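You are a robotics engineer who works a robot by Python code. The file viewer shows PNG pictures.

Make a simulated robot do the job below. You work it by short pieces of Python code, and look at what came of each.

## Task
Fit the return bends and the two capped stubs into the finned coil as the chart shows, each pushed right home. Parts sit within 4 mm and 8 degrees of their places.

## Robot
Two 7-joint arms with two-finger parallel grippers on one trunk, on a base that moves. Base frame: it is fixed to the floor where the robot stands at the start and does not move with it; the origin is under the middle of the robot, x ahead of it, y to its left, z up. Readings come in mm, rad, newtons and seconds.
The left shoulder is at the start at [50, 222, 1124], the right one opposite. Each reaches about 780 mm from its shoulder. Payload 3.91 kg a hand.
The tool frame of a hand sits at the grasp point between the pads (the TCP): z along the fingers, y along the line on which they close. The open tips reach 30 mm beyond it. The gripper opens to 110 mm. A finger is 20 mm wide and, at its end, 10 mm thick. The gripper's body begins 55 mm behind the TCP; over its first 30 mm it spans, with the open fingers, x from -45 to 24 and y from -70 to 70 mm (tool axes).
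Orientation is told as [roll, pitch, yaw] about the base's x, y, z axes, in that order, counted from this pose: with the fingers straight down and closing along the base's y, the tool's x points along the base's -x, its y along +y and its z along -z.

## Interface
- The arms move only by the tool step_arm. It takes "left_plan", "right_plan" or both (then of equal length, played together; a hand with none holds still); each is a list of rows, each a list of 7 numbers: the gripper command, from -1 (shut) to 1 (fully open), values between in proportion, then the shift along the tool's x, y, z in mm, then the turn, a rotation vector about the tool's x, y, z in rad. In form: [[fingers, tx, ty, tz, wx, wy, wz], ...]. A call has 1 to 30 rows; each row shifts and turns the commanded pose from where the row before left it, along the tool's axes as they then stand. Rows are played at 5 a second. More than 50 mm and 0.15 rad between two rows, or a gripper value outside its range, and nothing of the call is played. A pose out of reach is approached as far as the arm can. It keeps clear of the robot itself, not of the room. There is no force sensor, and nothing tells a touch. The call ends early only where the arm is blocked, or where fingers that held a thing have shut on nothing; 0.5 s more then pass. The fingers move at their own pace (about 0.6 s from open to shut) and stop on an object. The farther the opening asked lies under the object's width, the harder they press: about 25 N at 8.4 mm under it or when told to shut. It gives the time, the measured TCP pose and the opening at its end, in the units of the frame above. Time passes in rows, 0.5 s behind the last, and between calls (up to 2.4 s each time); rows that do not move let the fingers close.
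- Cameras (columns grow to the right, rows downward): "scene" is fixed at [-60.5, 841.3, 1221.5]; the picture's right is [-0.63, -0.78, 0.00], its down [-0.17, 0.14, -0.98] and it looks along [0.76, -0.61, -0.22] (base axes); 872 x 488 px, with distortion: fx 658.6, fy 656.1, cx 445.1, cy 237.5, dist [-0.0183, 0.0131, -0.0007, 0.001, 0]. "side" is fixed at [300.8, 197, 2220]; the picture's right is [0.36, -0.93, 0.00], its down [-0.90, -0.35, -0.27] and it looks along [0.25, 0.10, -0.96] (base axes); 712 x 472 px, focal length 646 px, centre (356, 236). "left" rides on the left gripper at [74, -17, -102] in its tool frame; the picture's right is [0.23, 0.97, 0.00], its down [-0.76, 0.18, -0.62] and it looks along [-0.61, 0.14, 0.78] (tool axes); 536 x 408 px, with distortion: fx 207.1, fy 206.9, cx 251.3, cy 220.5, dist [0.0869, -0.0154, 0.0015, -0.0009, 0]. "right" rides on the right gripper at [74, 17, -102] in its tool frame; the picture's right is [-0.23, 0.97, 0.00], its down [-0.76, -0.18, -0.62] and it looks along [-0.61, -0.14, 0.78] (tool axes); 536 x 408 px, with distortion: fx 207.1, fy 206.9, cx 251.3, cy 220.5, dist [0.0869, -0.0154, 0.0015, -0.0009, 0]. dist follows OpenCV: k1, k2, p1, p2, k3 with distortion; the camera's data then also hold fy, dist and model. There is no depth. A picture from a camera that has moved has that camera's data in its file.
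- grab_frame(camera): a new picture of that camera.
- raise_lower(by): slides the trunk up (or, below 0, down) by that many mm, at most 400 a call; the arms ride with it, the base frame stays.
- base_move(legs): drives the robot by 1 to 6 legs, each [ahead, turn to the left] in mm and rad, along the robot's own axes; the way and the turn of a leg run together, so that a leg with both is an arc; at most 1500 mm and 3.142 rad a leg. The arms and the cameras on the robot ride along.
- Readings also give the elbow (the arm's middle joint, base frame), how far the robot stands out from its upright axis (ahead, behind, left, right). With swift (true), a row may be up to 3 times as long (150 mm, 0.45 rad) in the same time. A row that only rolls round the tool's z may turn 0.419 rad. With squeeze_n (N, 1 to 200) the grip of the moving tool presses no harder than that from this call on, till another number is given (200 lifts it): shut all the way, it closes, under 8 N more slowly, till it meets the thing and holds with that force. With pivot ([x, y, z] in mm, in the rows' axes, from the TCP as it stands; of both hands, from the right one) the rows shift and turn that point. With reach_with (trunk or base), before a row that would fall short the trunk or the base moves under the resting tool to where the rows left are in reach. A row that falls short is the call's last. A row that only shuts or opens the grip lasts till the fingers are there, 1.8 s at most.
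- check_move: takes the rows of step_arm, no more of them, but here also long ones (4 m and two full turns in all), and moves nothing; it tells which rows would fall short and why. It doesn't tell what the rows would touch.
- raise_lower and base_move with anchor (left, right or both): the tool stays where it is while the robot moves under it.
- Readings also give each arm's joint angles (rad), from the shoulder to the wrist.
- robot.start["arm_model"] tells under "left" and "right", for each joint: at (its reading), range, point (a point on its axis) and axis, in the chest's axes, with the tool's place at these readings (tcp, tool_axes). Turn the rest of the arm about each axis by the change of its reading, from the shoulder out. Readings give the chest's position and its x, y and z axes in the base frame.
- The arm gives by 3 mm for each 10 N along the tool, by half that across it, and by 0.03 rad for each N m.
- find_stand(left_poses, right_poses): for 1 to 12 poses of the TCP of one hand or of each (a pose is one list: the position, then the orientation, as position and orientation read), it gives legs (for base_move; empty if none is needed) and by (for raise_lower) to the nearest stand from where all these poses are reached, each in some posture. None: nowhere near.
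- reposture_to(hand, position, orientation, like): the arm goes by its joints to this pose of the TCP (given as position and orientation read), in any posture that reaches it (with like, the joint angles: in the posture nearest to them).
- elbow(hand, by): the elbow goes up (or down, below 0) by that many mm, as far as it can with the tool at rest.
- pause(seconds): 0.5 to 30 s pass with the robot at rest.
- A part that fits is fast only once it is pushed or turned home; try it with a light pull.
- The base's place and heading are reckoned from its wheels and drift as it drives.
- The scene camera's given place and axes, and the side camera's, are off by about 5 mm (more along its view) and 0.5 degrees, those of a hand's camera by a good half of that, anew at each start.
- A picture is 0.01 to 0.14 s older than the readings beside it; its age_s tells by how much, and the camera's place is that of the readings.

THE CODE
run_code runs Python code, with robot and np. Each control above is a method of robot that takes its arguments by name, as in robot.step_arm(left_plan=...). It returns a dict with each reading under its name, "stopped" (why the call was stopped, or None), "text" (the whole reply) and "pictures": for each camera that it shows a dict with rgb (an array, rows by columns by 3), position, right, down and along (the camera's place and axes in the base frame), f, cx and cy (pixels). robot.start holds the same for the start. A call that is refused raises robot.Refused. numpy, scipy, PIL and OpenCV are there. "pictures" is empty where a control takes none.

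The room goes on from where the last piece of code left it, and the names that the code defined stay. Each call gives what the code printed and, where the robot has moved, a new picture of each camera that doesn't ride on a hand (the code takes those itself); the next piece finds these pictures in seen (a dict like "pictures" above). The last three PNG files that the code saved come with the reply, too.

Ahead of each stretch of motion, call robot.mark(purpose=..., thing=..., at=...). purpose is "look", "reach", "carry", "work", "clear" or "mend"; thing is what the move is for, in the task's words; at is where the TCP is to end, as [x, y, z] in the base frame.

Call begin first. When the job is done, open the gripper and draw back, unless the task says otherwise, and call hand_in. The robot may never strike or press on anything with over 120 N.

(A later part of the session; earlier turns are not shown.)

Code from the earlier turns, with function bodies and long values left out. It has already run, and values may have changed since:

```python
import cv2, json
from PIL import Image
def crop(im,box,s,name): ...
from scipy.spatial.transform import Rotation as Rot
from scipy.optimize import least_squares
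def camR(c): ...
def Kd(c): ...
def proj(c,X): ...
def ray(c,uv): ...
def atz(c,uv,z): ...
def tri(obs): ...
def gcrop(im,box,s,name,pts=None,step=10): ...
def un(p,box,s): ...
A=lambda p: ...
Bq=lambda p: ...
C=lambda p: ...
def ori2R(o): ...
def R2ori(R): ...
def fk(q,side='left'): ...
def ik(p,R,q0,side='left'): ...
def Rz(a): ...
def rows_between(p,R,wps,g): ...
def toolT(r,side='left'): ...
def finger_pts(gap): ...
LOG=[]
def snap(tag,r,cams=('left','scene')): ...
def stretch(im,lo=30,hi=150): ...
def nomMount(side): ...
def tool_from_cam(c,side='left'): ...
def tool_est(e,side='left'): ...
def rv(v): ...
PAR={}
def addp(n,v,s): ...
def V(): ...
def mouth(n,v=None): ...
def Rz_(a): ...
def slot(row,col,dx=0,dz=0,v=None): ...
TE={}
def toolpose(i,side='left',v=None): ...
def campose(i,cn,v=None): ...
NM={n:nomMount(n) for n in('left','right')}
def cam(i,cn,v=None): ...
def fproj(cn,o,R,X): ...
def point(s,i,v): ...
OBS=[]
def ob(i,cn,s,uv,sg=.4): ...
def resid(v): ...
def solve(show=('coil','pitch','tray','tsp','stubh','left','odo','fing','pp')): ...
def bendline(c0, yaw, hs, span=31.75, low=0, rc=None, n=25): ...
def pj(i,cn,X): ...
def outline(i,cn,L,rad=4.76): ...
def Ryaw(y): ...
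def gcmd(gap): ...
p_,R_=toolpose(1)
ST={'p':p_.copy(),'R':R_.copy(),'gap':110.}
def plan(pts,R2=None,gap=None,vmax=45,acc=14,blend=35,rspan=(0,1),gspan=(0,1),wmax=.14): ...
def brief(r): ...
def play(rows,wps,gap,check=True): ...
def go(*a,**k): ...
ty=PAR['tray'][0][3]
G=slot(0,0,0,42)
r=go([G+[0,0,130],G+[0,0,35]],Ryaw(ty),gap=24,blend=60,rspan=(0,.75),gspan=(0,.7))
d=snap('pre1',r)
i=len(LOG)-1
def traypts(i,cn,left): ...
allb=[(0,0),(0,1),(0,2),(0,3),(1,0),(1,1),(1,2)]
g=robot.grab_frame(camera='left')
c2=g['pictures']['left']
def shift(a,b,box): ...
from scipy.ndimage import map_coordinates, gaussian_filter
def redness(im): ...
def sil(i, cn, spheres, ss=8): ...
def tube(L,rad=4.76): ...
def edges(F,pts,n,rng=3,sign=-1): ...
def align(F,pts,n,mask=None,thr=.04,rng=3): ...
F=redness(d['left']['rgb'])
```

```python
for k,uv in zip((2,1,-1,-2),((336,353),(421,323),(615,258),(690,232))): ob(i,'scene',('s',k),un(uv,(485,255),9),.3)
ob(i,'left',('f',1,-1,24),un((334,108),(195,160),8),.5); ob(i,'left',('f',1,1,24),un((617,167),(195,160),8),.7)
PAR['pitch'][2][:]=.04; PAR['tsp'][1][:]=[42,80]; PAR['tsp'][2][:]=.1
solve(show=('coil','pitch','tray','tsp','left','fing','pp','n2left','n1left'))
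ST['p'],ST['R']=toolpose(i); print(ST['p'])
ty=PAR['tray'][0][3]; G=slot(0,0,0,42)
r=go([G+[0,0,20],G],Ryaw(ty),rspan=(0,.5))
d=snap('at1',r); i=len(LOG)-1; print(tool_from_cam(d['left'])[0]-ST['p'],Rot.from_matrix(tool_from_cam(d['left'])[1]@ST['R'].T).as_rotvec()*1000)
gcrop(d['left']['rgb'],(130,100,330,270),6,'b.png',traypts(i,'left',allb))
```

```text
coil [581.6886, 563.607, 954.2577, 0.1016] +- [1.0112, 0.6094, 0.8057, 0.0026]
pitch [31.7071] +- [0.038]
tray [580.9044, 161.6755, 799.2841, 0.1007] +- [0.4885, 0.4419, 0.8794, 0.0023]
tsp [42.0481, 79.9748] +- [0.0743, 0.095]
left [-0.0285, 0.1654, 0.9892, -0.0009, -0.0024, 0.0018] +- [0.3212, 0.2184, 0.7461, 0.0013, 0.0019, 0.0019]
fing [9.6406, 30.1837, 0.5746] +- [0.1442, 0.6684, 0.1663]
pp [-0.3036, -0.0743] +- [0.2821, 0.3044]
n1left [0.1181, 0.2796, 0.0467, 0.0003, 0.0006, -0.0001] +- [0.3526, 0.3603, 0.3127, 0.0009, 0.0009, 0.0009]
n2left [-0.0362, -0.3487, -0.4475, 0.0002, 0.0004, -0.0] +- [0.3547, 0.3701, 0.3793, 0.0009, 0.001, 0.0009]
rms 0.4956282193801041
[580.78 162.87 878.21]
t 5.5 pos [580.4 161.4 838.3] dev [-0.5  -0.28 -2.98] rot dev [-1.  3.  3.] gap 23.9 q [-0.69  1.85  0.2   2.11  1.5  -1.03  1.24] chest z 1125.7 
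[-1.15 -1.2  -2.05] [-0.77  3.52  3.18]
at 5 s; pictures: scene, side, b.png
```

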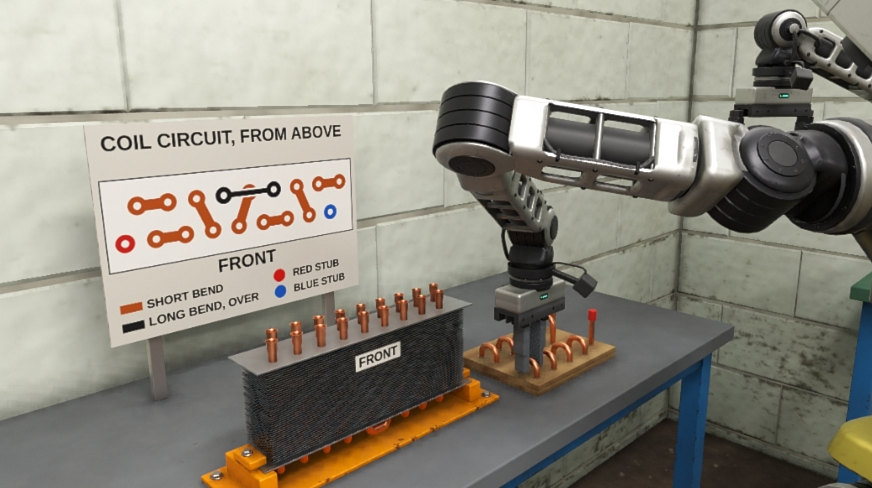

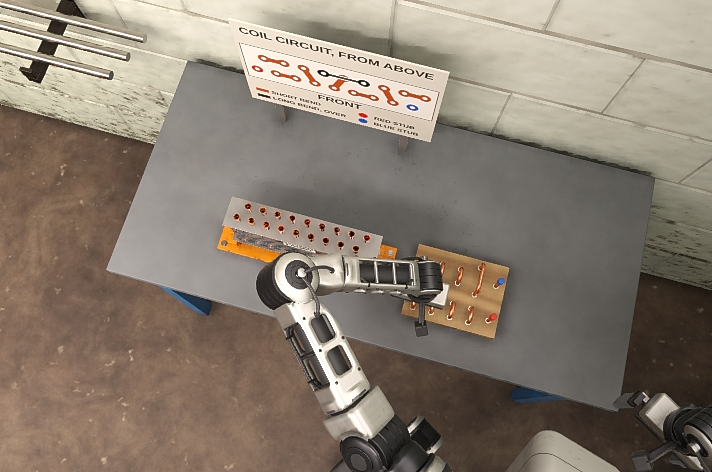

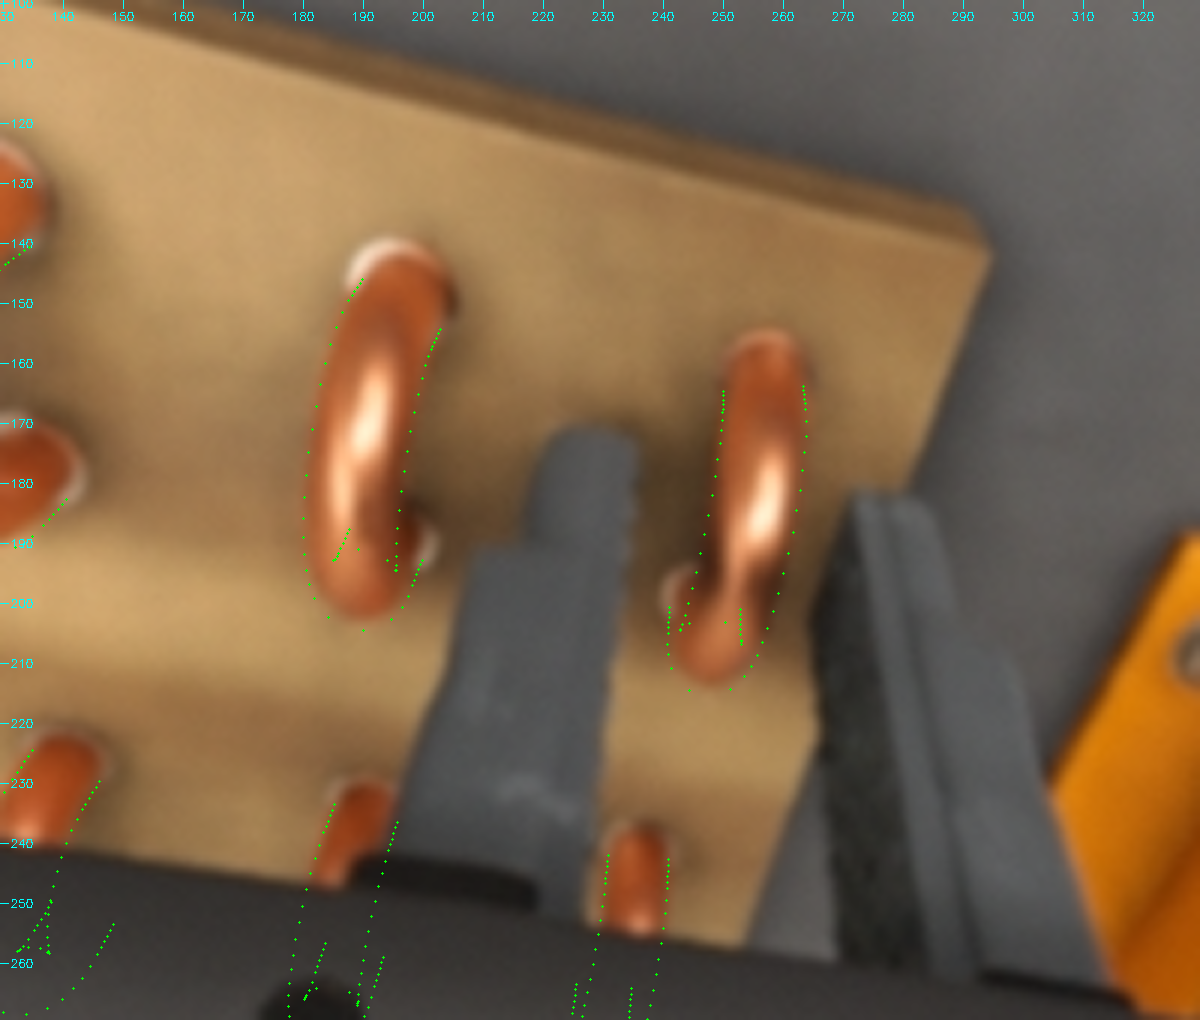

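```python
WREAD=.5; TE.clear()
def handmask(gap,grow=2):
    t,M=NM['left']; v=V(); o=t+v['left'][:3]; Rc=M@rv(v['left'][3:]).T; m=np.zeros((408,536),np.uint8)
    for s in(-1,1):
        for th,z0,z1 in((10.5,-50,30),(16,-50,6)):
            X=np.array([[x,s*(gap/2+dd),z] for x in(-10,10) for dd in(.5,th) for z in(z0,z1)])
            cv2.fillConvexPoly(m,cv2.convexHull(np.round(fproj('left',o,Rc,X)).astype(np.int32)),1)
    cv2.fillPoly(m,[np.array([(0,310),(20,290),(78,232),(415,284),(462,345),(505,408),(0,408)])],1)
    return cv2.dilate(m,np.ones((2*grow+1,)*2,np.uint8))>0
def obs_tray(i,items,gap):
    F=redness(LOG[i]['left']['rgb']); mk=handmask(gap)
    for rc in items:
        L=bendline(slot(*rc),ty,44,63.5,rc=14) if rc==(1,3) else bendline(slot(*rc),ty,22)
        c0=pj(i,'left',slot(*rc,0,12))[0]
        if not(20<c0[0]<516 and 15<c0[1]<235): continue
        pts,n=sil(i,'left',tube(L)); a=align(F,pts,n,mk); 
        if a is None or a[2]<.6: continue
        print(rc,a[0],np.round(a[1:],2)); ob(i,'left',('h',*rc,0,12),c0+a[0],.3)
obs_tray(i,[(0,0),(0,1),(0,2),(0,3)],24)
ob(i,'left',('c','FL'),un((995,250),(130,100),6),.5)
solve(show=('coil','pitch','tray','tsp','left','fing','pp','n2left','n1left','n3left'))
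p,R=toolpose(i); print(p,R2ori(R)*1000,'crown in tool',R.T@(slot(0,0,0,22)-p))
```

```text
(0, 0) [ 0.58 -1.47] [-0.07  1.    0.36]
(0, 1) [ 0.67 -1.41] [-0.15  1.    0.35]
(0, 2) [ 0.7  -1.55] [-0.39  1.    0.29]
(0, 3) [ 0.84 -1.72] [-0.46  0.99  0.17]
coil [581.3016, 563.9898, 953.9453, 0.1018] +- [0.9914, 0.5219, 0.7901, 0.0025]
pitch [31.7193] +- [0.0352]
tray [580.5309, 161.8137, 798.914, 0.1013] +- [0.4367, 0.3247, 0.8265, 0.0021]
tsp [42.0628, 79.9776] +- [0.0736, 0.0945]
left [-0.0812, 0.1621, 0.8885, -0.0008, -0.0019, 0.0017] +- [0.3132, 0.2141, 0.7421, 0.0012, 0.0018, 0.0019]
fing [9.6404, 30.19, 0.5937] +- [0.144, 0.6686, 0.1653]
pp [-0.3268, -0.0638] +- [0.2798, 0.3016]
n1left [0.0449, 0.2314, -0.1844, 0.0002, 0.0006, -0.0001] +- [0.3477, 0.3393, 0.3101, 0.0009, 0.0009, 0.0009]
n2left [-0.4513, -0.313, -0.5826, 0.0003, 0.0006, 0.0] +- [0.3384, 0.2868, 0.3354, 0.0009, 0.001, 0.0009]
n3left [0.5321, -0.0051, 0.2473, -0.0, -0.0001, -0.0] +- [0.3604, 0.2885, 0.3404, 0.001, 0.001, 0.0009]
rms 0.49238848432940224
[580.61 160.93 839.01] [ -0.76   3.21 103.93] crown in tool [-0.07  0.9  18.1 ]
at 5 s; pictures: none, as the robot has not moved
```

```python
ST['p']=ST['p']-[-.25,2.3,3.0]; ST['R']=rv([.001,.0014,.0045])@ST['R']
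def grip(gap):
    r=robot.step_arm(left_plan=[[gcmd(gap),0,0,0,0,0,0]]); ST.update(gap=gap,r=r); brief(r); return r
def target(a,b):
    pa,pb=mouth(a),mouth(b); v=pb-pa   # a is the leg on the camera's side
    return (pa+pb)/2,np.arctan2(v[1],v[0])
r=grip(0); d=snap('grip1',r)
gcrop(d['left']['rgb'],(200,130,320,250),8,'a.png')
assert 5<r['left_finger_gap']<11
T,yw=target('B8','B7'); print(T,yw)
robot.mark(purpose='carry',thing='short return bend',at=(T+[0,0,52]).round(1).tolist())
p0=ST['p']
r=go([[p0[0],p0[1],1045],[T[0],T[1],1045],[T[0],T[1],1024]],Ryaw(yw),blend=[80,21],rspan=(.12,.95))
d=snap('hov1',r); i=len(LOG)-1; print(tool_from_cam(d['left'])[0]-ST['p'],Rot.from_matrix(tool_from_cam(d['left'])[1]@ST['R'].T).as_rotvec()*1000)
MN=[a+str(k) for a in 'FB' for k in range(9)]
gcrop(d['left']['rgb'],(190,120,350,280),7,'b.png',pj(i,'left',[mouth(n) for n in MN]))
gcrop(d['scene']['rgb'],(380,220,480,320),10,'c.png',pj(i,'scene',[mouth(n) for n in MN]))
```

```text
t 6.0 pos [582.2 161.5 839.4] dev [1.05 2.12 1.12] rot dev [-2.  1. -1.] gap 8.7 q [-0.69  1.85  0.2   2.11  1.5  -1.03  1.23] chest z 1125.7 
[634.42 314.34 953.95] 1.6726163495599915
t 9.8 pos [ 632.7  313.6 1024.8] dev [-1.72 -0.74  0.8 ] rot dev [ 1. -5. -2.] gap 8.7 q [-0.84  1.42  1.23  1.75  1.54 -1.96  2.16] chest z 1125.2 
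[ 0.03 -0.52  1.56] [ 0.15 -6.3  -5.8 ]
at 10 s; pictures: scene, side, a.png, b.png, c.png
```

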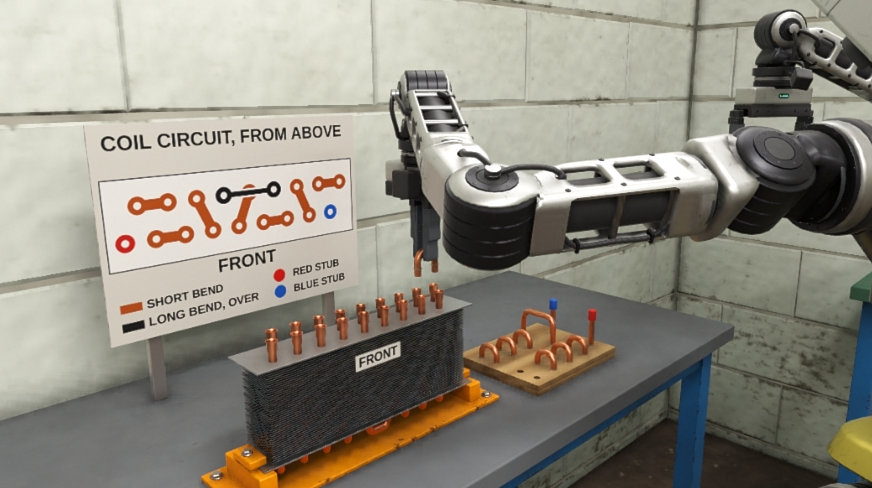

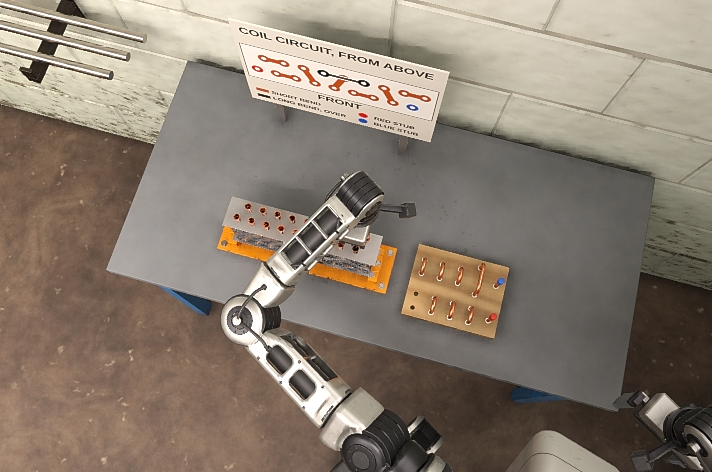

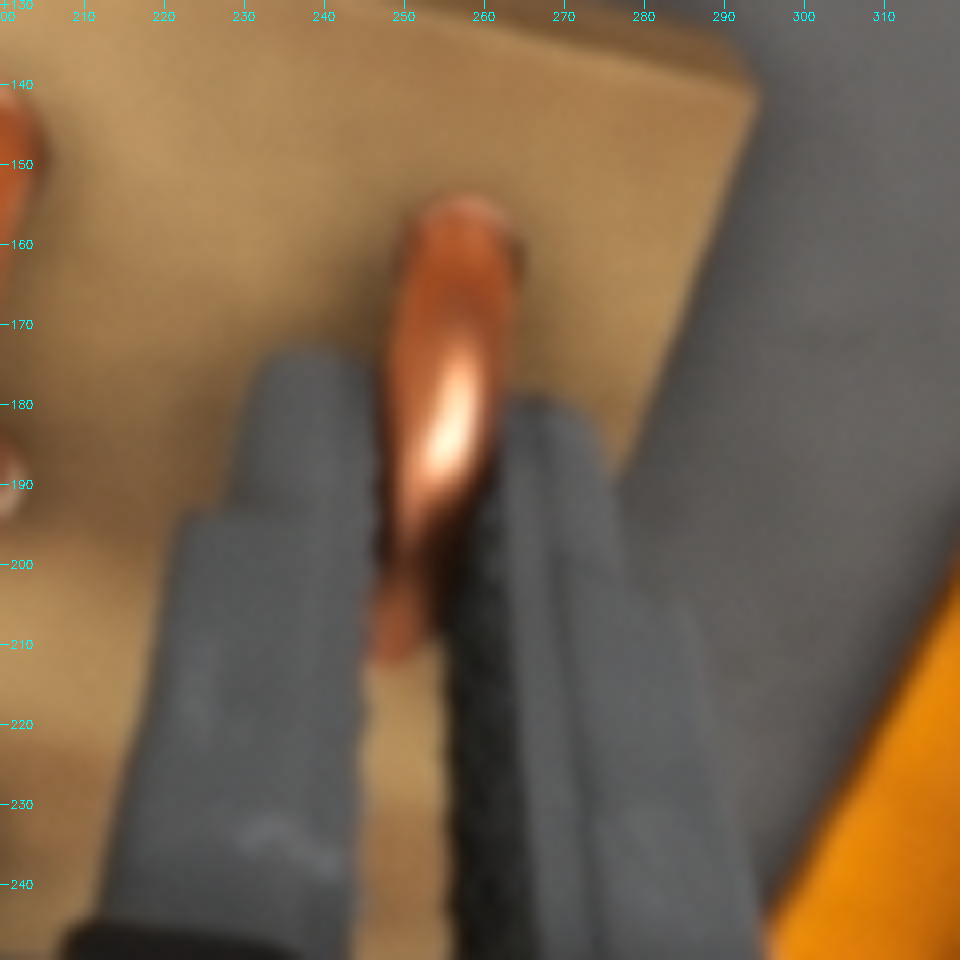

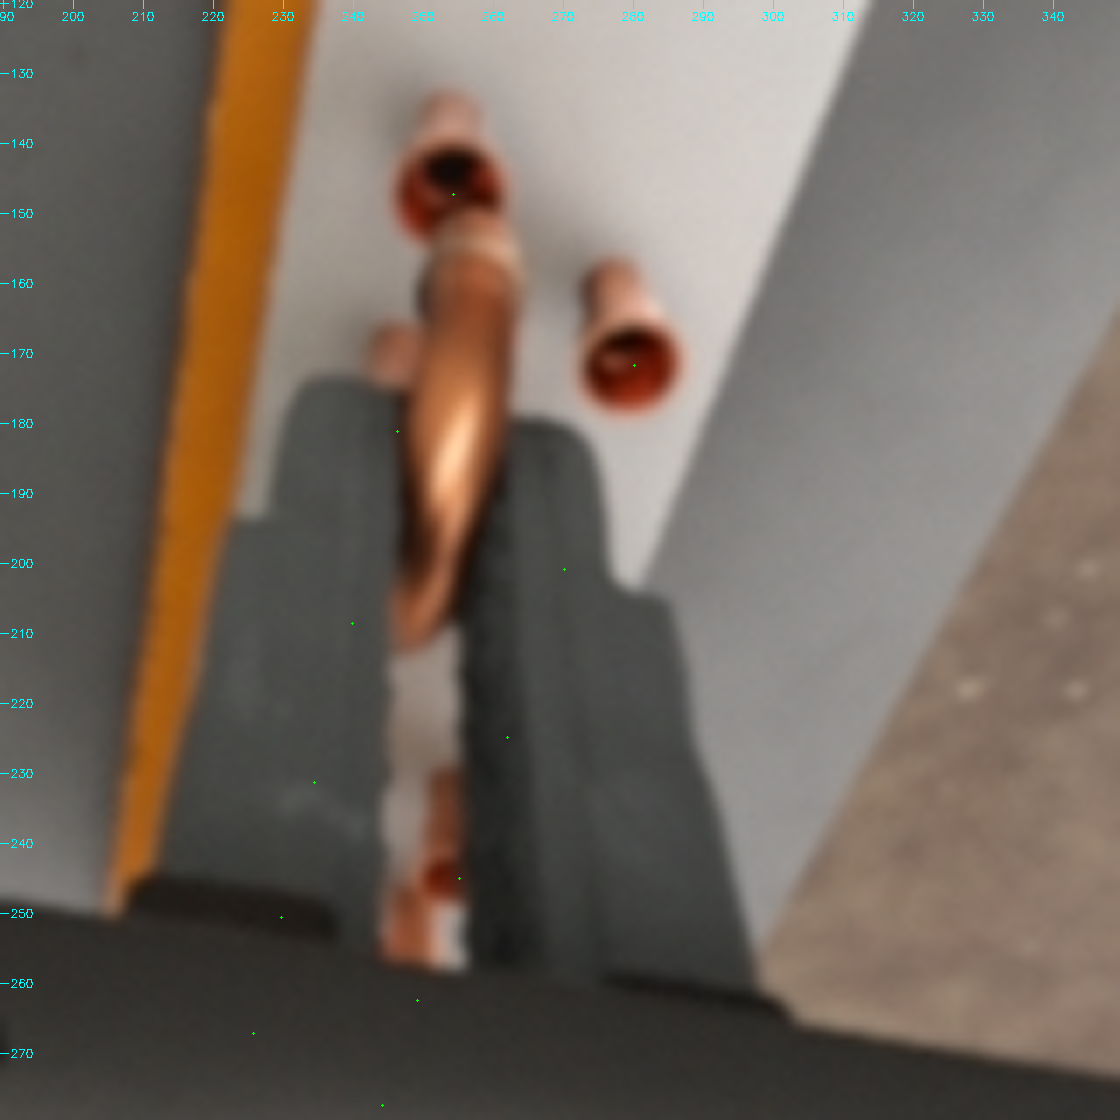

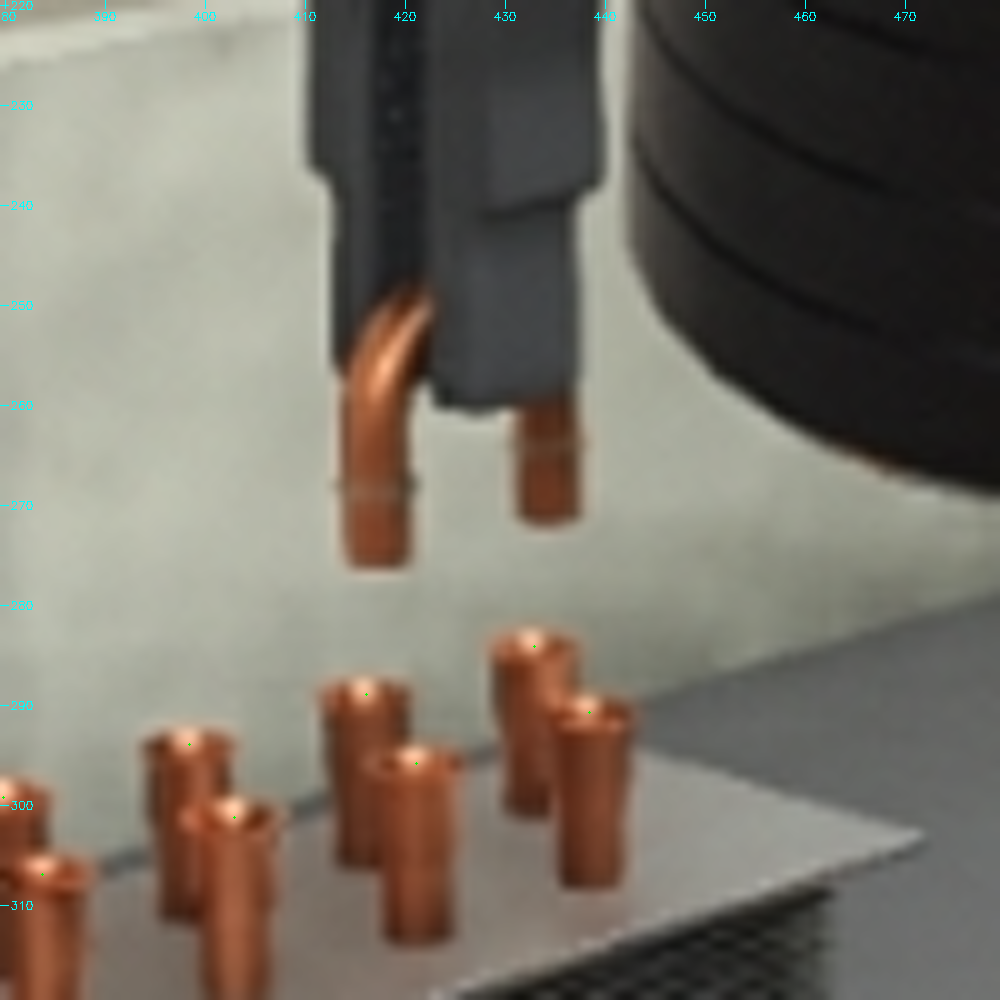

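```python
def socket(m,prof=((0,7.2),(-2,5.9),(-12,5.9),(-15,4.76),(-26,4.76))):
    an=np.linspace(0,2*np.pi,40,endpoint=False); rings=[m+np.c_[rr*np.cos(an),rr*np.sin(an),np.full(40,z)] for z,rr in prof]
    return [np.r_[a,b] for a,b in zip(rings,rings[1:])]
def circ(m,rr,n=24): an=np.linspace(0,2*np.pi,n,endpoint=False); return m+np.c_[rr*np.cos(an),rr*np.sin(an),np.zeros(n)]
def heldline(i,h,span=31.75,H=34,rc=None,v=None):
    # h: crown x,y,z in tool, roll about tool x, pitch about tool y
    L=bendline([0,0,-H],0,H,span,rc=rc)*[1,1,-1]; p,R=toolpose(i,'left',v)
    return (L@rv([h[3],h[4],0]).T+h[:3])@R.T+p
h=np.array([0,0,18.1,0,0])
pts=np.concatenate([sil(i,'left',socket(mouth(n)))[0][::3] for n in('B8','F8','B7')]+[pj(i,'left',circ(mouth(n),7.2)) for n in('B8','F8')]+[sil(i,'left',tube(heldline(i,h)))[0][::3]])
gcrop(d['left']['rgb'],(225,125,305,220),12,'a.png',pts)
p,R=toolpose(i)
pts=np.concatenate([sil(i,'scene',socket(mouth(n)))[0][::3] for n in('B8','F8','B7')]+[sil(i,'scene',tube(heldline(i,h)))[0][::3],pj(i,'scene',finger_pts(9.5)@R.T+p)])
gcrop(d['scene']['rgb'],(395,230,460,315),13,'b.png',pts)
pts=np.concatenate([sil(i,'scene',socket(mouth(n)))[0][::3] for n in('F0','F1','B0')])
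gcrop(d['scene']['rgb'],(255,315,310,370),16,'c.png',pts)
```

```text
at 10 s; pictures: a.png, b.png, c.png
```

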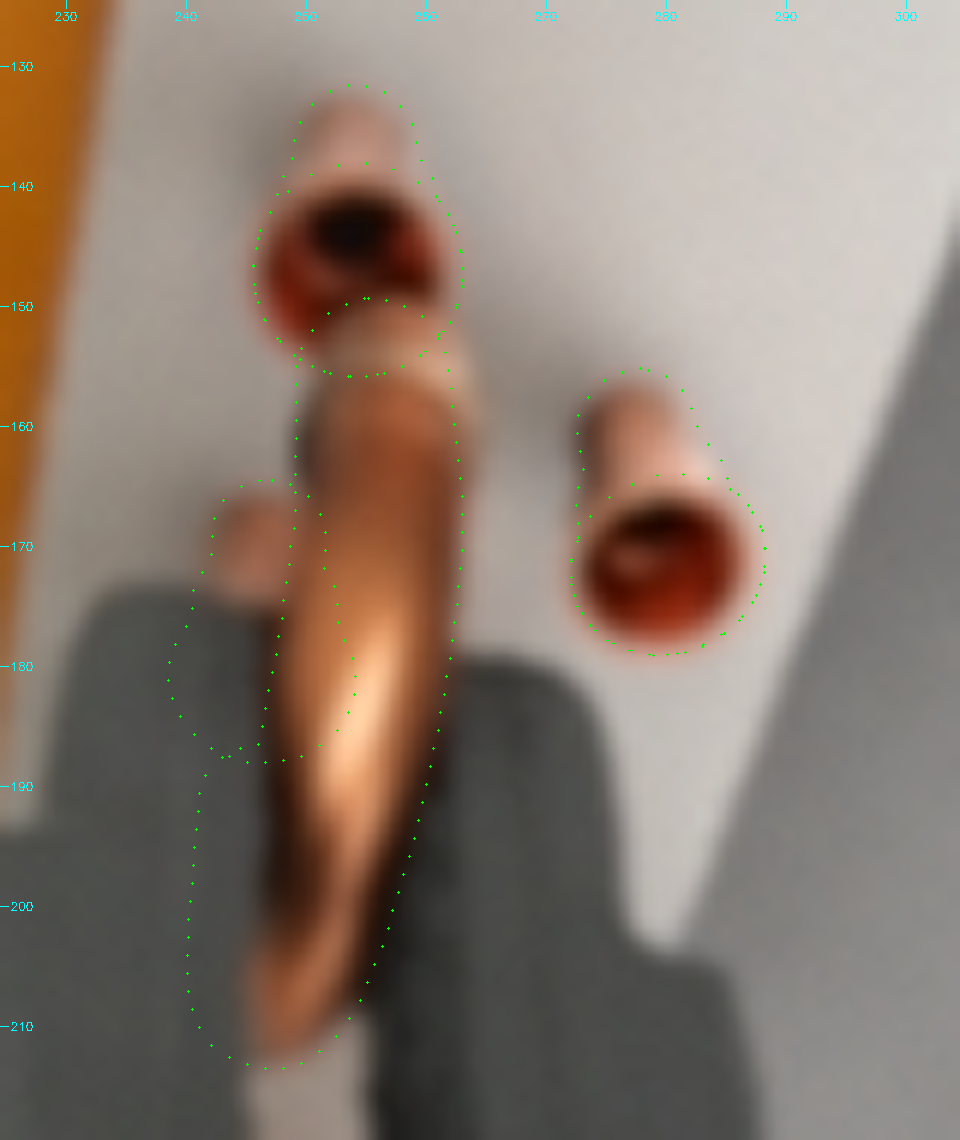

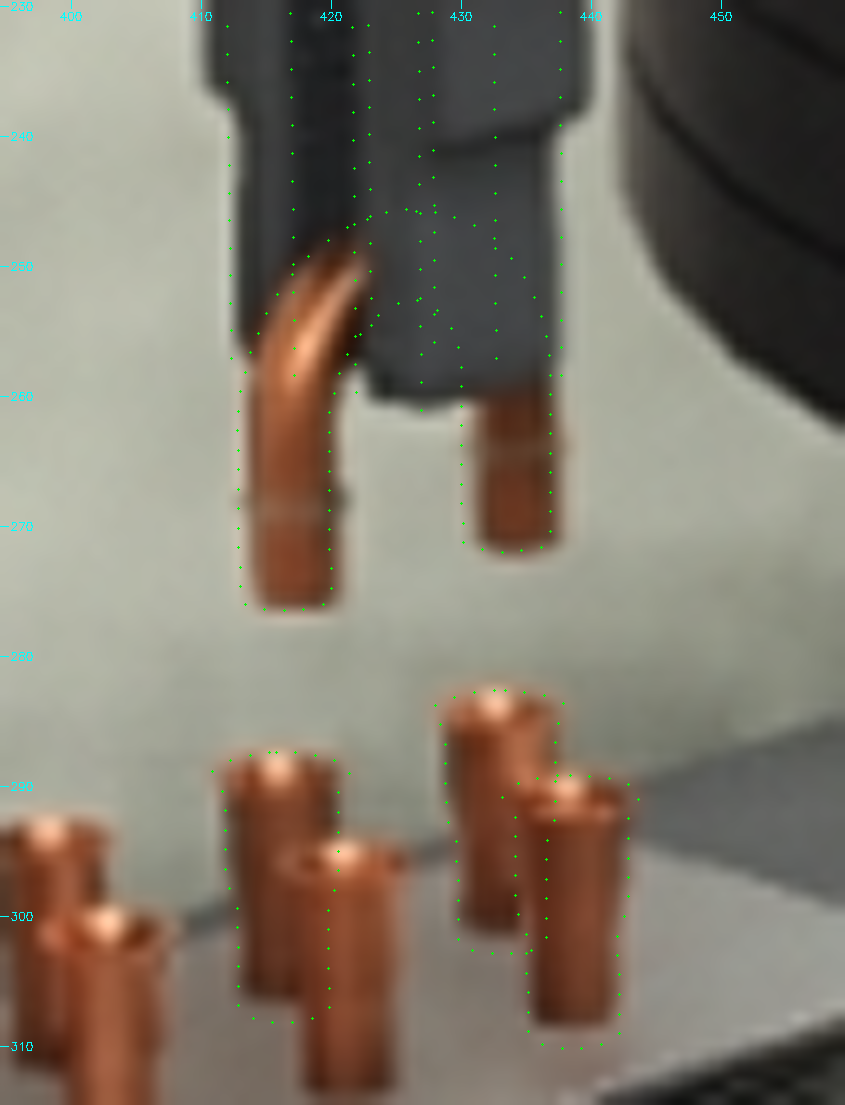

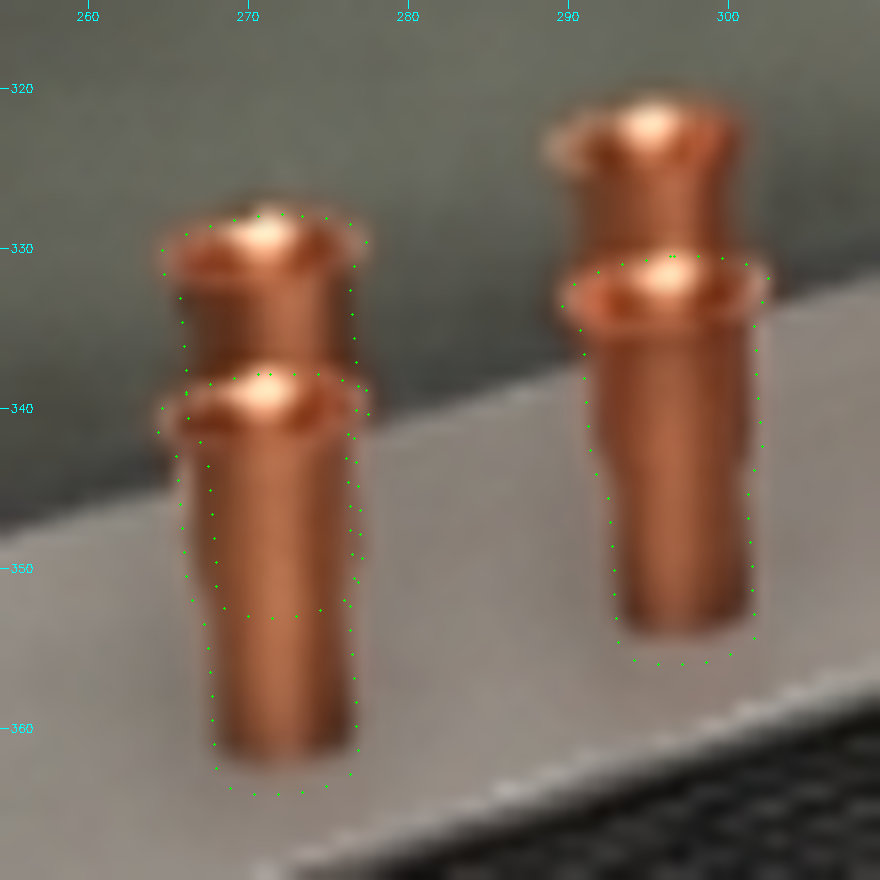

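```python
PROF=((0,7.2),(-2,5.8),(-12,5.8),(-15,4.76),(-24,4.76))
def maskof(i,cn,solids,grow=1.5):
    im=LOG[i][cn]['rgb']; m=np.zeros(im.shape[:2],np.uint8)
    for s in solids:
        q=pj(i,cn,s)
        if np.abs(q).max()<2000: cv2.fillConvexPoly(m,cv2.convexHull(np.round(q*16).astype(np.int32)),1,cv2.LINE_8,4)
    k=int(np.ceil(grow)); return cv2.dilate(m,cv2.getStructuringElement(cv2.MORPH_ELLIPSE,(2*k+1,)*2))>0
def fingers(i,gap):
    p,R=toolpose(i)
    return [np.array([[x,s*(gap/2+dd),z] for x in(-10,10) for dd in(0,th) for z in(z0,z1)])@R.T+p for s in(-1,1) for th,z0,z1 in((10,-50,30),(15.5,-50,6))]
im=d['left']['rgb']; Fs={'red':redness(im),'blue':-np.log(im[...,2]+20.)/3,'rb':(im[...,0]-im[...,2].astype(float))/400}
hm=handmask(9); held=tube(heldline(i,h)); mk=hm|maskof(i,'left',held,3)
for k,F in Fs.items():
    print(k)
    for n in('B8','F8','B7'): print(n,align(F,*sil(i,'left',socket(mouth(n),PROF)),mk,thr=.02))
    print('held',align(F,*sil(i,'left',held),hm|maskof(i,'left',socket(mouth('B8'),PROF)+socket(mouth('B7'),PROF),2),thr=.02))
im=d['scene']['rgb']; Fs={'red':redness(im),'blue':-im[...,2].astype(float)/400}
L=heldline(i,h); fm=maskof(i,'scene',fingers(i,9.5),2)
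for k,F in Fs.items():
    for nm,part in(('near',L[:12]),('far',L[-12:])): print(k,nm,align(F,*sil(i,'scene',tube(part)),fm|maskof(i,'scene',tube(L[9:-9]),2),thr=.02))
```

```text
red
B8 (array([-0.46, -0.98]), np.float64(-1.0729676997042656), np.float64(0.423728813559322), np.float64(0.2496696804253773))
F8 (array([-0.81, -0.66]), np.float64(-1.1763186916923638), np.float64(0.646551724137931), np.float64(0.1473130957386981))
B7 (array([0.22, 0.32]), np.float64(0.053932721309393014), np.float64(0.09734513274336283), np.float64(0.07962152689633076))
held (array([ 0.28, -0.7 ]), np.float64(-0.5573760278656075), np.float64(0.20141342756183744), np.float64(0.24331511611119166))
blue
B8 (array([-0.79, -1.62]), np.float64(-1.422168078817623), np.float64(0.4322033898305085), np.float64(0.2610742478212946))
F8 (array([-1.1, -0.8]), np.float64(-1.1331108261975298), np.float64(0.6551724137931034), np.float64(0.1860431355545329))
B7 (array([-0.43,  0.27]), np.float64(-0.0030181468375696918), np.float64(0.10619469026548672), np.float64(0.08902547107022228))
held (array([-0.05, -0.68]), np.float64(-0.20029341112669308), np.float64(0.21554770318021202), np.float64(0.20206090554336611))
rb
B8 (array([-0.4 , -0.12]), np.float64(-0.4827490032446344), np.float64(0.6864406779661016), np.float64(0.11922371841942248))
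F8 (array([-0.54,  0.23]), np.float64(-0.5605259050862694), np.float64(0.9568965517241379), np.float64(0.24246234177645049))
B7 (array([0.48, 0.32]), np.float64(0.07926665082350433), np.float64(0.10619469026548672), np.float64(0.16007834099977422))
held (array([ 1.24, -2.12]), np.float64(-0.7387164037901595), np.float64(0.21908127208480566), np.float64(0.4535674425424291))
red near (array([0.85, 0.27]), np.float64(-0.7702468997079512), np.float64(0.5), np.float64(0.07755835827318147))
red far (array([ 0.59, -0.09]), np.float64(-0.45098949025008783), np.float64(0.6576576576576577), np.float64(0.15067564847477388))
blue near (array([0.84, 0.21]), np.float64(-0.2005723682537452), np.float64(0.49074074074074076), np.float64(0.0914491027050996))
blue far (array([ 0.75, -0.24]), np.float64(-0.003460419661164311), np.float64(0.6486486486486487), np.float64(0.1087948396114321))
at 10 s; pictures: none, as the robot has not moved
```

```python
_point0=point
HELD={}  # name -> (span,H,rc)
def point(s,i,v):
    if s[0]=='md': return mouth(s[1],v)+[0,0,s[2]]
    if s[0]=='t': p,R=toolpose(i,'left',v); return p+R@np.array(s[1])
    if s[0]=='hb':
        h=v[s[1]]; p,R=toolpose(i,'left',v); return p+R@(h[:3]+rv([h[3],h[4],0])@np.array(s[2]))
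    return _point0(s,i,v)
PLACED=[]  # solids of placed parts
USED=set()
def rb(im): return (im[...,0]-im[...,2].astype(float))/400
def pob(i,cn,s,sh,sg): ob(i,cn,s,pj(i,cn,point(s,i,V()))[0]+sh,sg)
def obs_coil(i,gap,held=None):
    F=rb(LOG[i]['left']['rgb']); mk=handmask(gap)|maskof(i,'left',PLACED+(held or []),3); out=[]
    for n in MN:
        c0=pj(i,'left',mouth(n))[0]
        if n in USED or not(15<c0[0]<520 and 15<c0[1]<270): continue
        oth=[s for m in MN if m!=n and np.linalg.norm(mouth(m)-mouth(n))<40 for s in socket(mouth(m),PROF)]
        a=align(F,*sil(i,'left',socket(mouth(n),PROF)),mk|maskof(i,'left',oth,2),thr=.02)
        if a is None or a[2]<.55: continue
        out.append(f'{n}{a[0]}({a[2]:.2f})'); pob(i,'left',('md',n,-5),a[0],.35 if a[2]>.85 else .5)
    print('mouths',*out)
def obs_held(i,name,scene=True):
    span,H,rc=HELD[name]; L=heldline(i,PAR[name][0],span,H,rc); hm=handmask(9)
    soc=[s for n in MN for s in socket(mouth(n),PROF)]+PLACED
    a=align(redness(LOG[i]['left']['rgb']),*sil(i,'left',tube(L)),hm|maskof(i,'left',soc,2),thr=.02); print('hand held',a)
    if a: pob(i,'left',('hb',name,(span/2,0,H*.5)),a[0],np.array([.35,1.]))
    if not scene: return
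    F=-LOG[i]['scene']['rgb'][...,2].astype(float)/400; fm=maskof(i,'scene',fingers(i,9.5)+soc+tube(L[9:-9]),2)
    for sg,part in((1,L[:12]),(-1,L[-12:])):
        a=align(F,*sil(i,'scene',tube(part)),fm,thr=.02); print('scene leg',sg,a)
        if a and a[2]>.25 and abs(a[1])<.6: pob(i,'scene',('hb',name,(sg*span/2,0,H-7)),a[0],np.array([.25,.6]))
def offsets(i,name,a,b):
    span,H,rc=HELD[name]; v=V()
    e=np.array([point(('hb',name,(sg*span/2,0,H)),i,v)-mouth(n) for sg,n in((1,a),(-1,b))])
    print('tips-mouths',e.round(2).tolist(),'held',v[name].round(3).tolist(),'tool dev',toolpose(i)[0]-ST['p'],'ori',R2ori(toolpose(i)[1])*1000); return e
HELD['h1']=(31.75,34,None); addp('h1',[0,0,18.1,0,0],[.5,.15,.7,.015,.015])
obs_coil(i,9,held); obs_held(i,'h1')
solve(show=('coil','pitch','tray','left',f'n{i}left'))
e=offsets(i,'h1','B8','B7')
```

```text
mouths F8[-0.54  0.23](0.96) B8[-0.4  -0.12](0.69)
hand held (array([ 0.28, -0.7 ]), np.float64(-0.5573760278656075), np.float64(0.20141342756183744), np.float64(0.24331511611119166))
scene leg 1 (array([0.84, 0.21]), np.float64(-0.2005723682537452), np.float64(0.49074074074074076), np.float64(0.0914491027050996))
scene leg -1 (array([ 0.75, -0.24]), np.float64(-0.003460419661164311), np.float64(0.6486486486486487), np.float64(0.1087948396114321))
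coil [581.6748, 564.1776, 953.9141, 0.1011] +- [0.8006, 0.4402, 0.6309, 0.0024]
pitch [31.7248] +- [0.0341]
tray [580.6529, 161.8986, 798.8637, 0.1009] +- [0.3924, 0.2972, 0.6918, 0.002]
left [-0.1252, 0.1835, 0.8677, -0.0008, -0.0019, 0.002] +- [0.3014, 0.2064, 0.6246, 0.0012, 0.0018, 0.0017]
n5left [-0.161, -0.1894, 0.0037, -0.0, 0.0, 0.0] +- [0.3383, 0.3256, 0.3681, 0.001, 0.001, 0.001]
rms 0.48971015378742616
tips-mouths [[-1.14, -1.48, 19.21], [-1.05, -1.45, 19.06]] held [0.378, 0.018, 18.133, -0.006, 0.005] tool dev [-1.   -0.82  1.18] ori [  -5.61    0.26 1668.92]
at 10 s; pictures: none, as the robot has not moved
```

```python
def look(tag,name,a,b,fit=True,pic=True):
    global d,i
    d=snap(tag,ST['r']); i=len(LOG)-1; d['cmd']=ST['p'].copy()
    span,H,rc=HELD[name]; e=None
    if fit:
        obs_coil(i,9,tube(heldline(i,PAR[name][0],span,H,rc))); obs_held(i,name)
        solve(show=('coil',f'n{i}left')); e=offsets(i,name,a,b)
    if pic: pics(i,a,b,tube(heldline(i,PAR[name][0],span,H,rc)))
    return e
def pics(i,a,b,sol=None,name='a.png'):
    c0=pj(i,'scene',(mouth(a)+mouth(b))/2)[0].astype(int); ims=[]
    for cn,box,s in(('left',(205,125,305,235),7),('scene',(c0[0]-42,c0[1]-62,c0[0]+42,c0[1]+24),9)):
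        pts=np.concatenate([pj(i,cn,circ(mouth(n),7.2,12)) for n in(a,b)]+([sil(i,cn,sol)[0][::5]] if sol else []))
        gcrop(LOG[i][cn]['rgb'],box,s,'/tmp/t.png',pts); ims.append(np.array(Image.open('/tmp/t.png'))[:770])
    Image.fromarray(np.hstack(ims)).save(name)
m=e.mean(0); p0=ST['p']
r=go([p0-[m[0],m[1],8],p0-[m[0],m[1],m[2]-2.5]],acc=8,blend=4)
e=look('low1','h1','B8','B7')
```

```text
t 10.6 pos [ 635.4  316.4 1008.3] dev [-0.11  0.59  0.94] rot dev [ 0. -3. -2.] gap 8.7 q [-0.85  1.41  1.19  1.75  1.52 -1.92  2.15] chest z 1125.2 
mouths F8[0.87 0.92](0.90) B8[0.95 0.59](0.56)
hand held (array([0.08, 0.28]), np.float64(-0.7269594086008756), np.float64(0.15547703180212014), np.float64(0.131877898754861))
scene leg 1 (array([-0.22, -3.62]), np.float64(0.09463927659079419), np.float64(0.2616822429906542), np.float64(0.13654539540681848))
scene leg -1 (array([-0.13,  0.24]), np.float64(-0.07651394590222782), np.float64(0.46846846846846846), np.float64(0.07871627824433282))
coil [581.1735, 564.2021, 953.8239, 0.1018] +- [0.7568, 0.4078, 0.6134, 0.0023]
n6left [0.4714, -0.1457, 0.0032, -0.0001, -0.0002, 0.0001] +- [0.3358, 0.288, 0.3598, 0.001, 0.001, 0.001]
rms 0.5637780879610534
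(6, 'scene', ('hb', 'h1', (15.875, 0, 27))) [0.07 3.13]
tips-mouths [[1.08, 0.68, 3.0], [1.16, 0.71, 2.57]] held [0.325, 0.016, 17.949, -0.004, 0.014] tool dev [-0.19  0.18  1.19] ori [  -3.31   -0.25 1669.87]
at 11 s; pictures: scene, side, t.png, a.png
```

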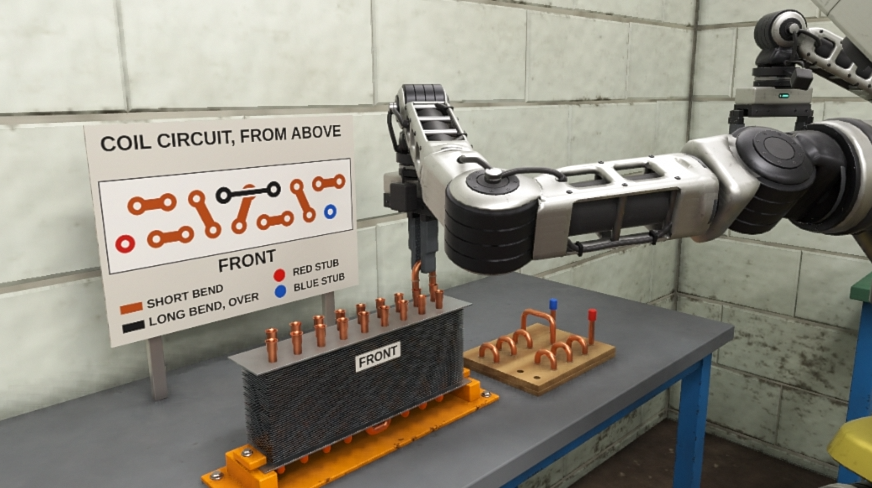

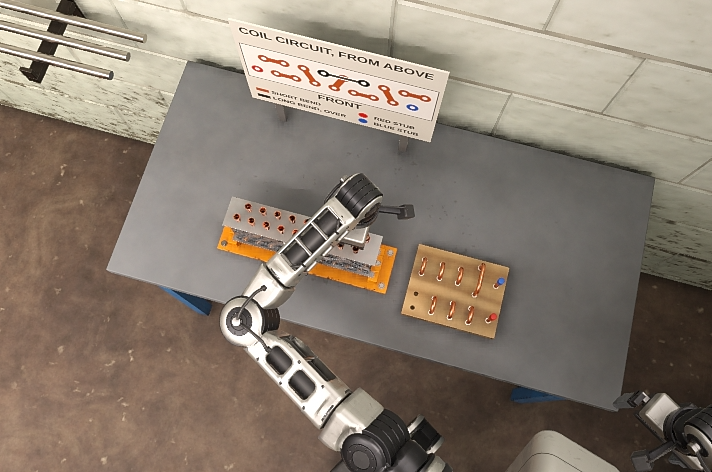

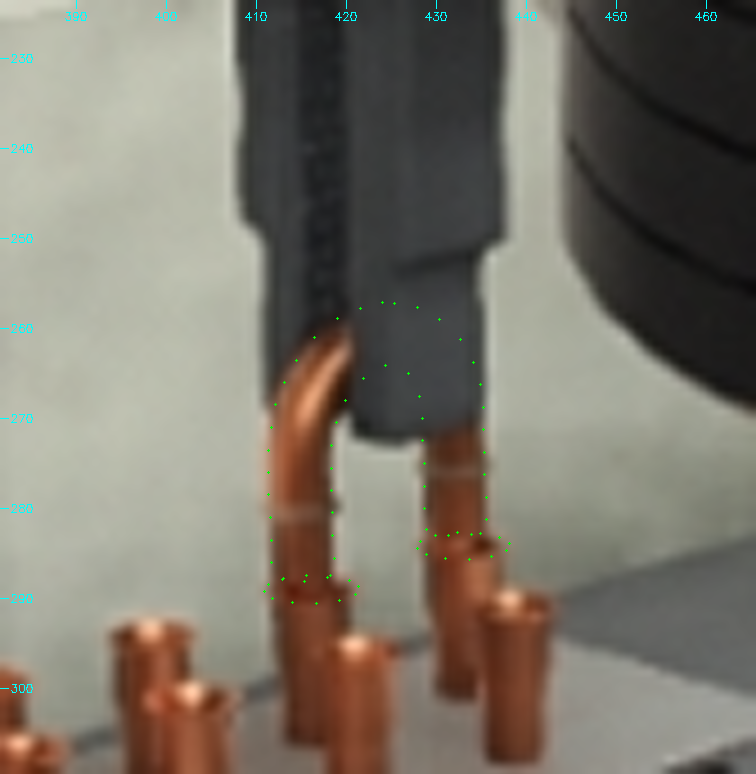

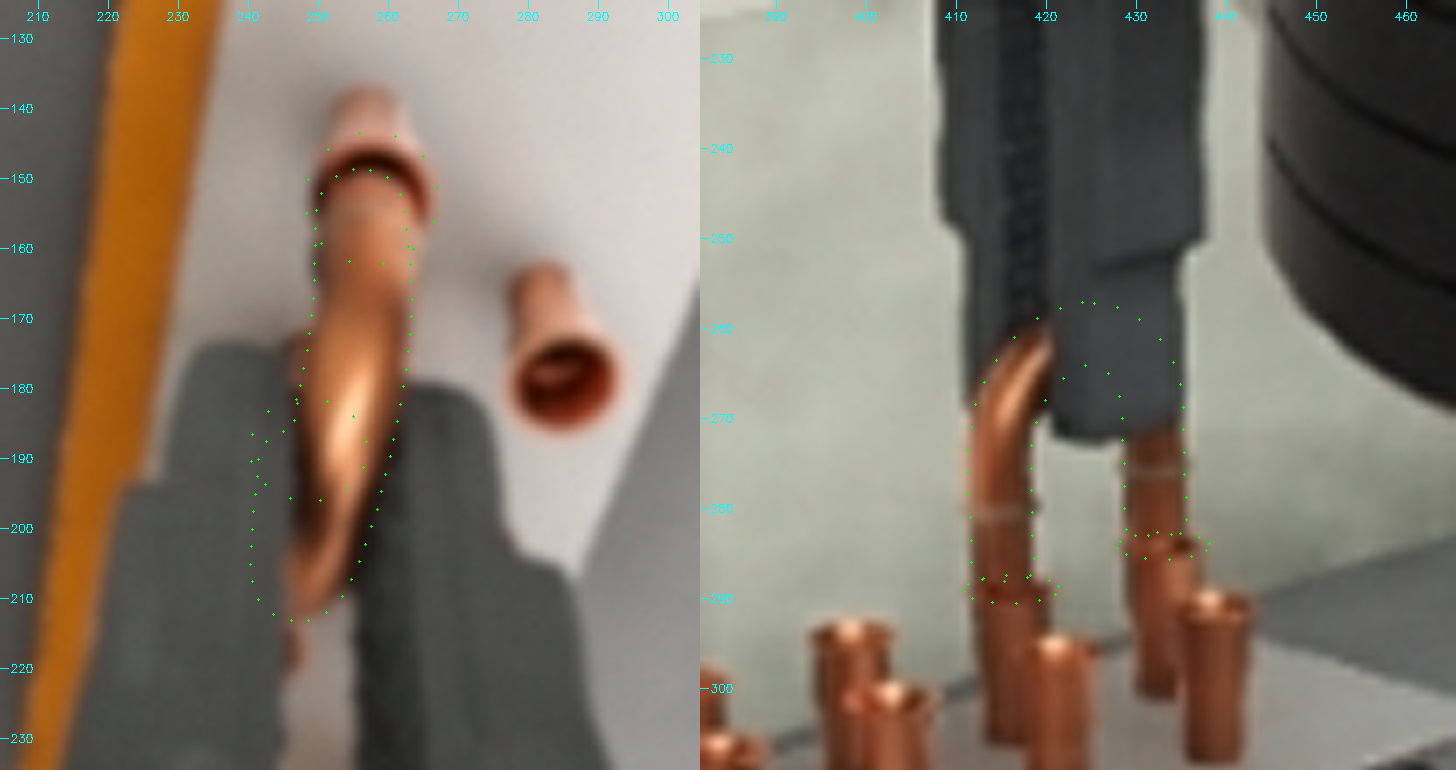

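```python
def soften(th=3.):
    e=resid(V())
    for j,(o,x) in enumerate(zip(OBS,e)):
        if np.abs(x).max()>th: OBS[j]=(*o[:4],np.where(np.abs(x)>th,20.,o[4]))
soften(); solve(show=('coil',)); e=offsets(i,'h1','B8','B7')
def pics(i,a,b,sol=None,name='a.png'):
    c0=pj(i,'scene',(mouth(a)+mouth(b))/2)[0].astype(int); ims=[]
    for cn,box,s in(('left',(205,125,305,235),6),('scene',(c0[0]-42,c0[1]-60,c0[0]+42,c0[1]+24),8)):
        pts=np.concatenate([pj(i,cn,circ(mouth(n),7.2,12)) for n in(a,b)]+([sil(i,cn,sol)[0][::5]] if sol else []))
        gcrop(LOG[i][cn]['rgb'],box,s,'/tmp/t.bmp',pts); ims.append(np.array(Image.open('/tmp/t.bmp'))[:660])
    Image.fromarray(np.hstack(ims)).save(name)
def steps(offs,gap=None):
    wps=[(ST['p']+np.array(o,float),ST['R']) for o in offs]; gap=ST['gap'] if gap is None else gap
    return play(rows_between(ST['p'],ST['R'],wps,gcmd(gap)),wps,gap)
m=e.mean(0); cx,cy=-m[0]*.9,-m[1]*.9
robot.mark(purpose='work',thing='short return bend',at=(ST['p']+[cx,cy,-m[2]-12]).round(1).tolist())
r=steps([(cx,cy,-m[2]-z) for z in(-1.5,1.5,5,9,12.5,15)])
look('push1','h1','B8','B7',fit=False); obs_coil(i,9,tube(heldline(i,PAR['h1'][0]))); solve(show=()); e=offsets(i,'h1','B8','B7')
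```

```text
coil [581.2463, 564.2045, 954.0582, 0.1016] +- [0.7518, 0.4063, 0.6016, 0.0023]
rms 0.4860860705346183
tips-mouths [[0.86, 0.97, 2.23], [0.94, 1.0, 2.05]] held [0.356, 0.022, 18.147, -0.007, 0.006] tool dev [-0.26  0.23  0.98] ori [  -3.3    -0.32 1669.86]
t 12.0 pos [634.5 315.7 995.3] dev [-0.21  0.78  5.08] rot dev [  2. -11.  -2.] gap 8.7 q [-0.86  1.39  1.16  1.77  1.5  -1.88  2.15] chest z 1124.5 
mouths F8[0.18 1.28](0.79)
rms 0.4885531786289779
tips-mouths [[0.64, 0.33, -10.46], [0.73, 0.36, -10.62]] held [0.372, 0.023, 18.144, -0.007, 0.006] tool dev [-0.16  0.54  5.52] ori [ -10.84   -0.79 1669.74]
at 12 s; pictures: scene, side, a.png
```

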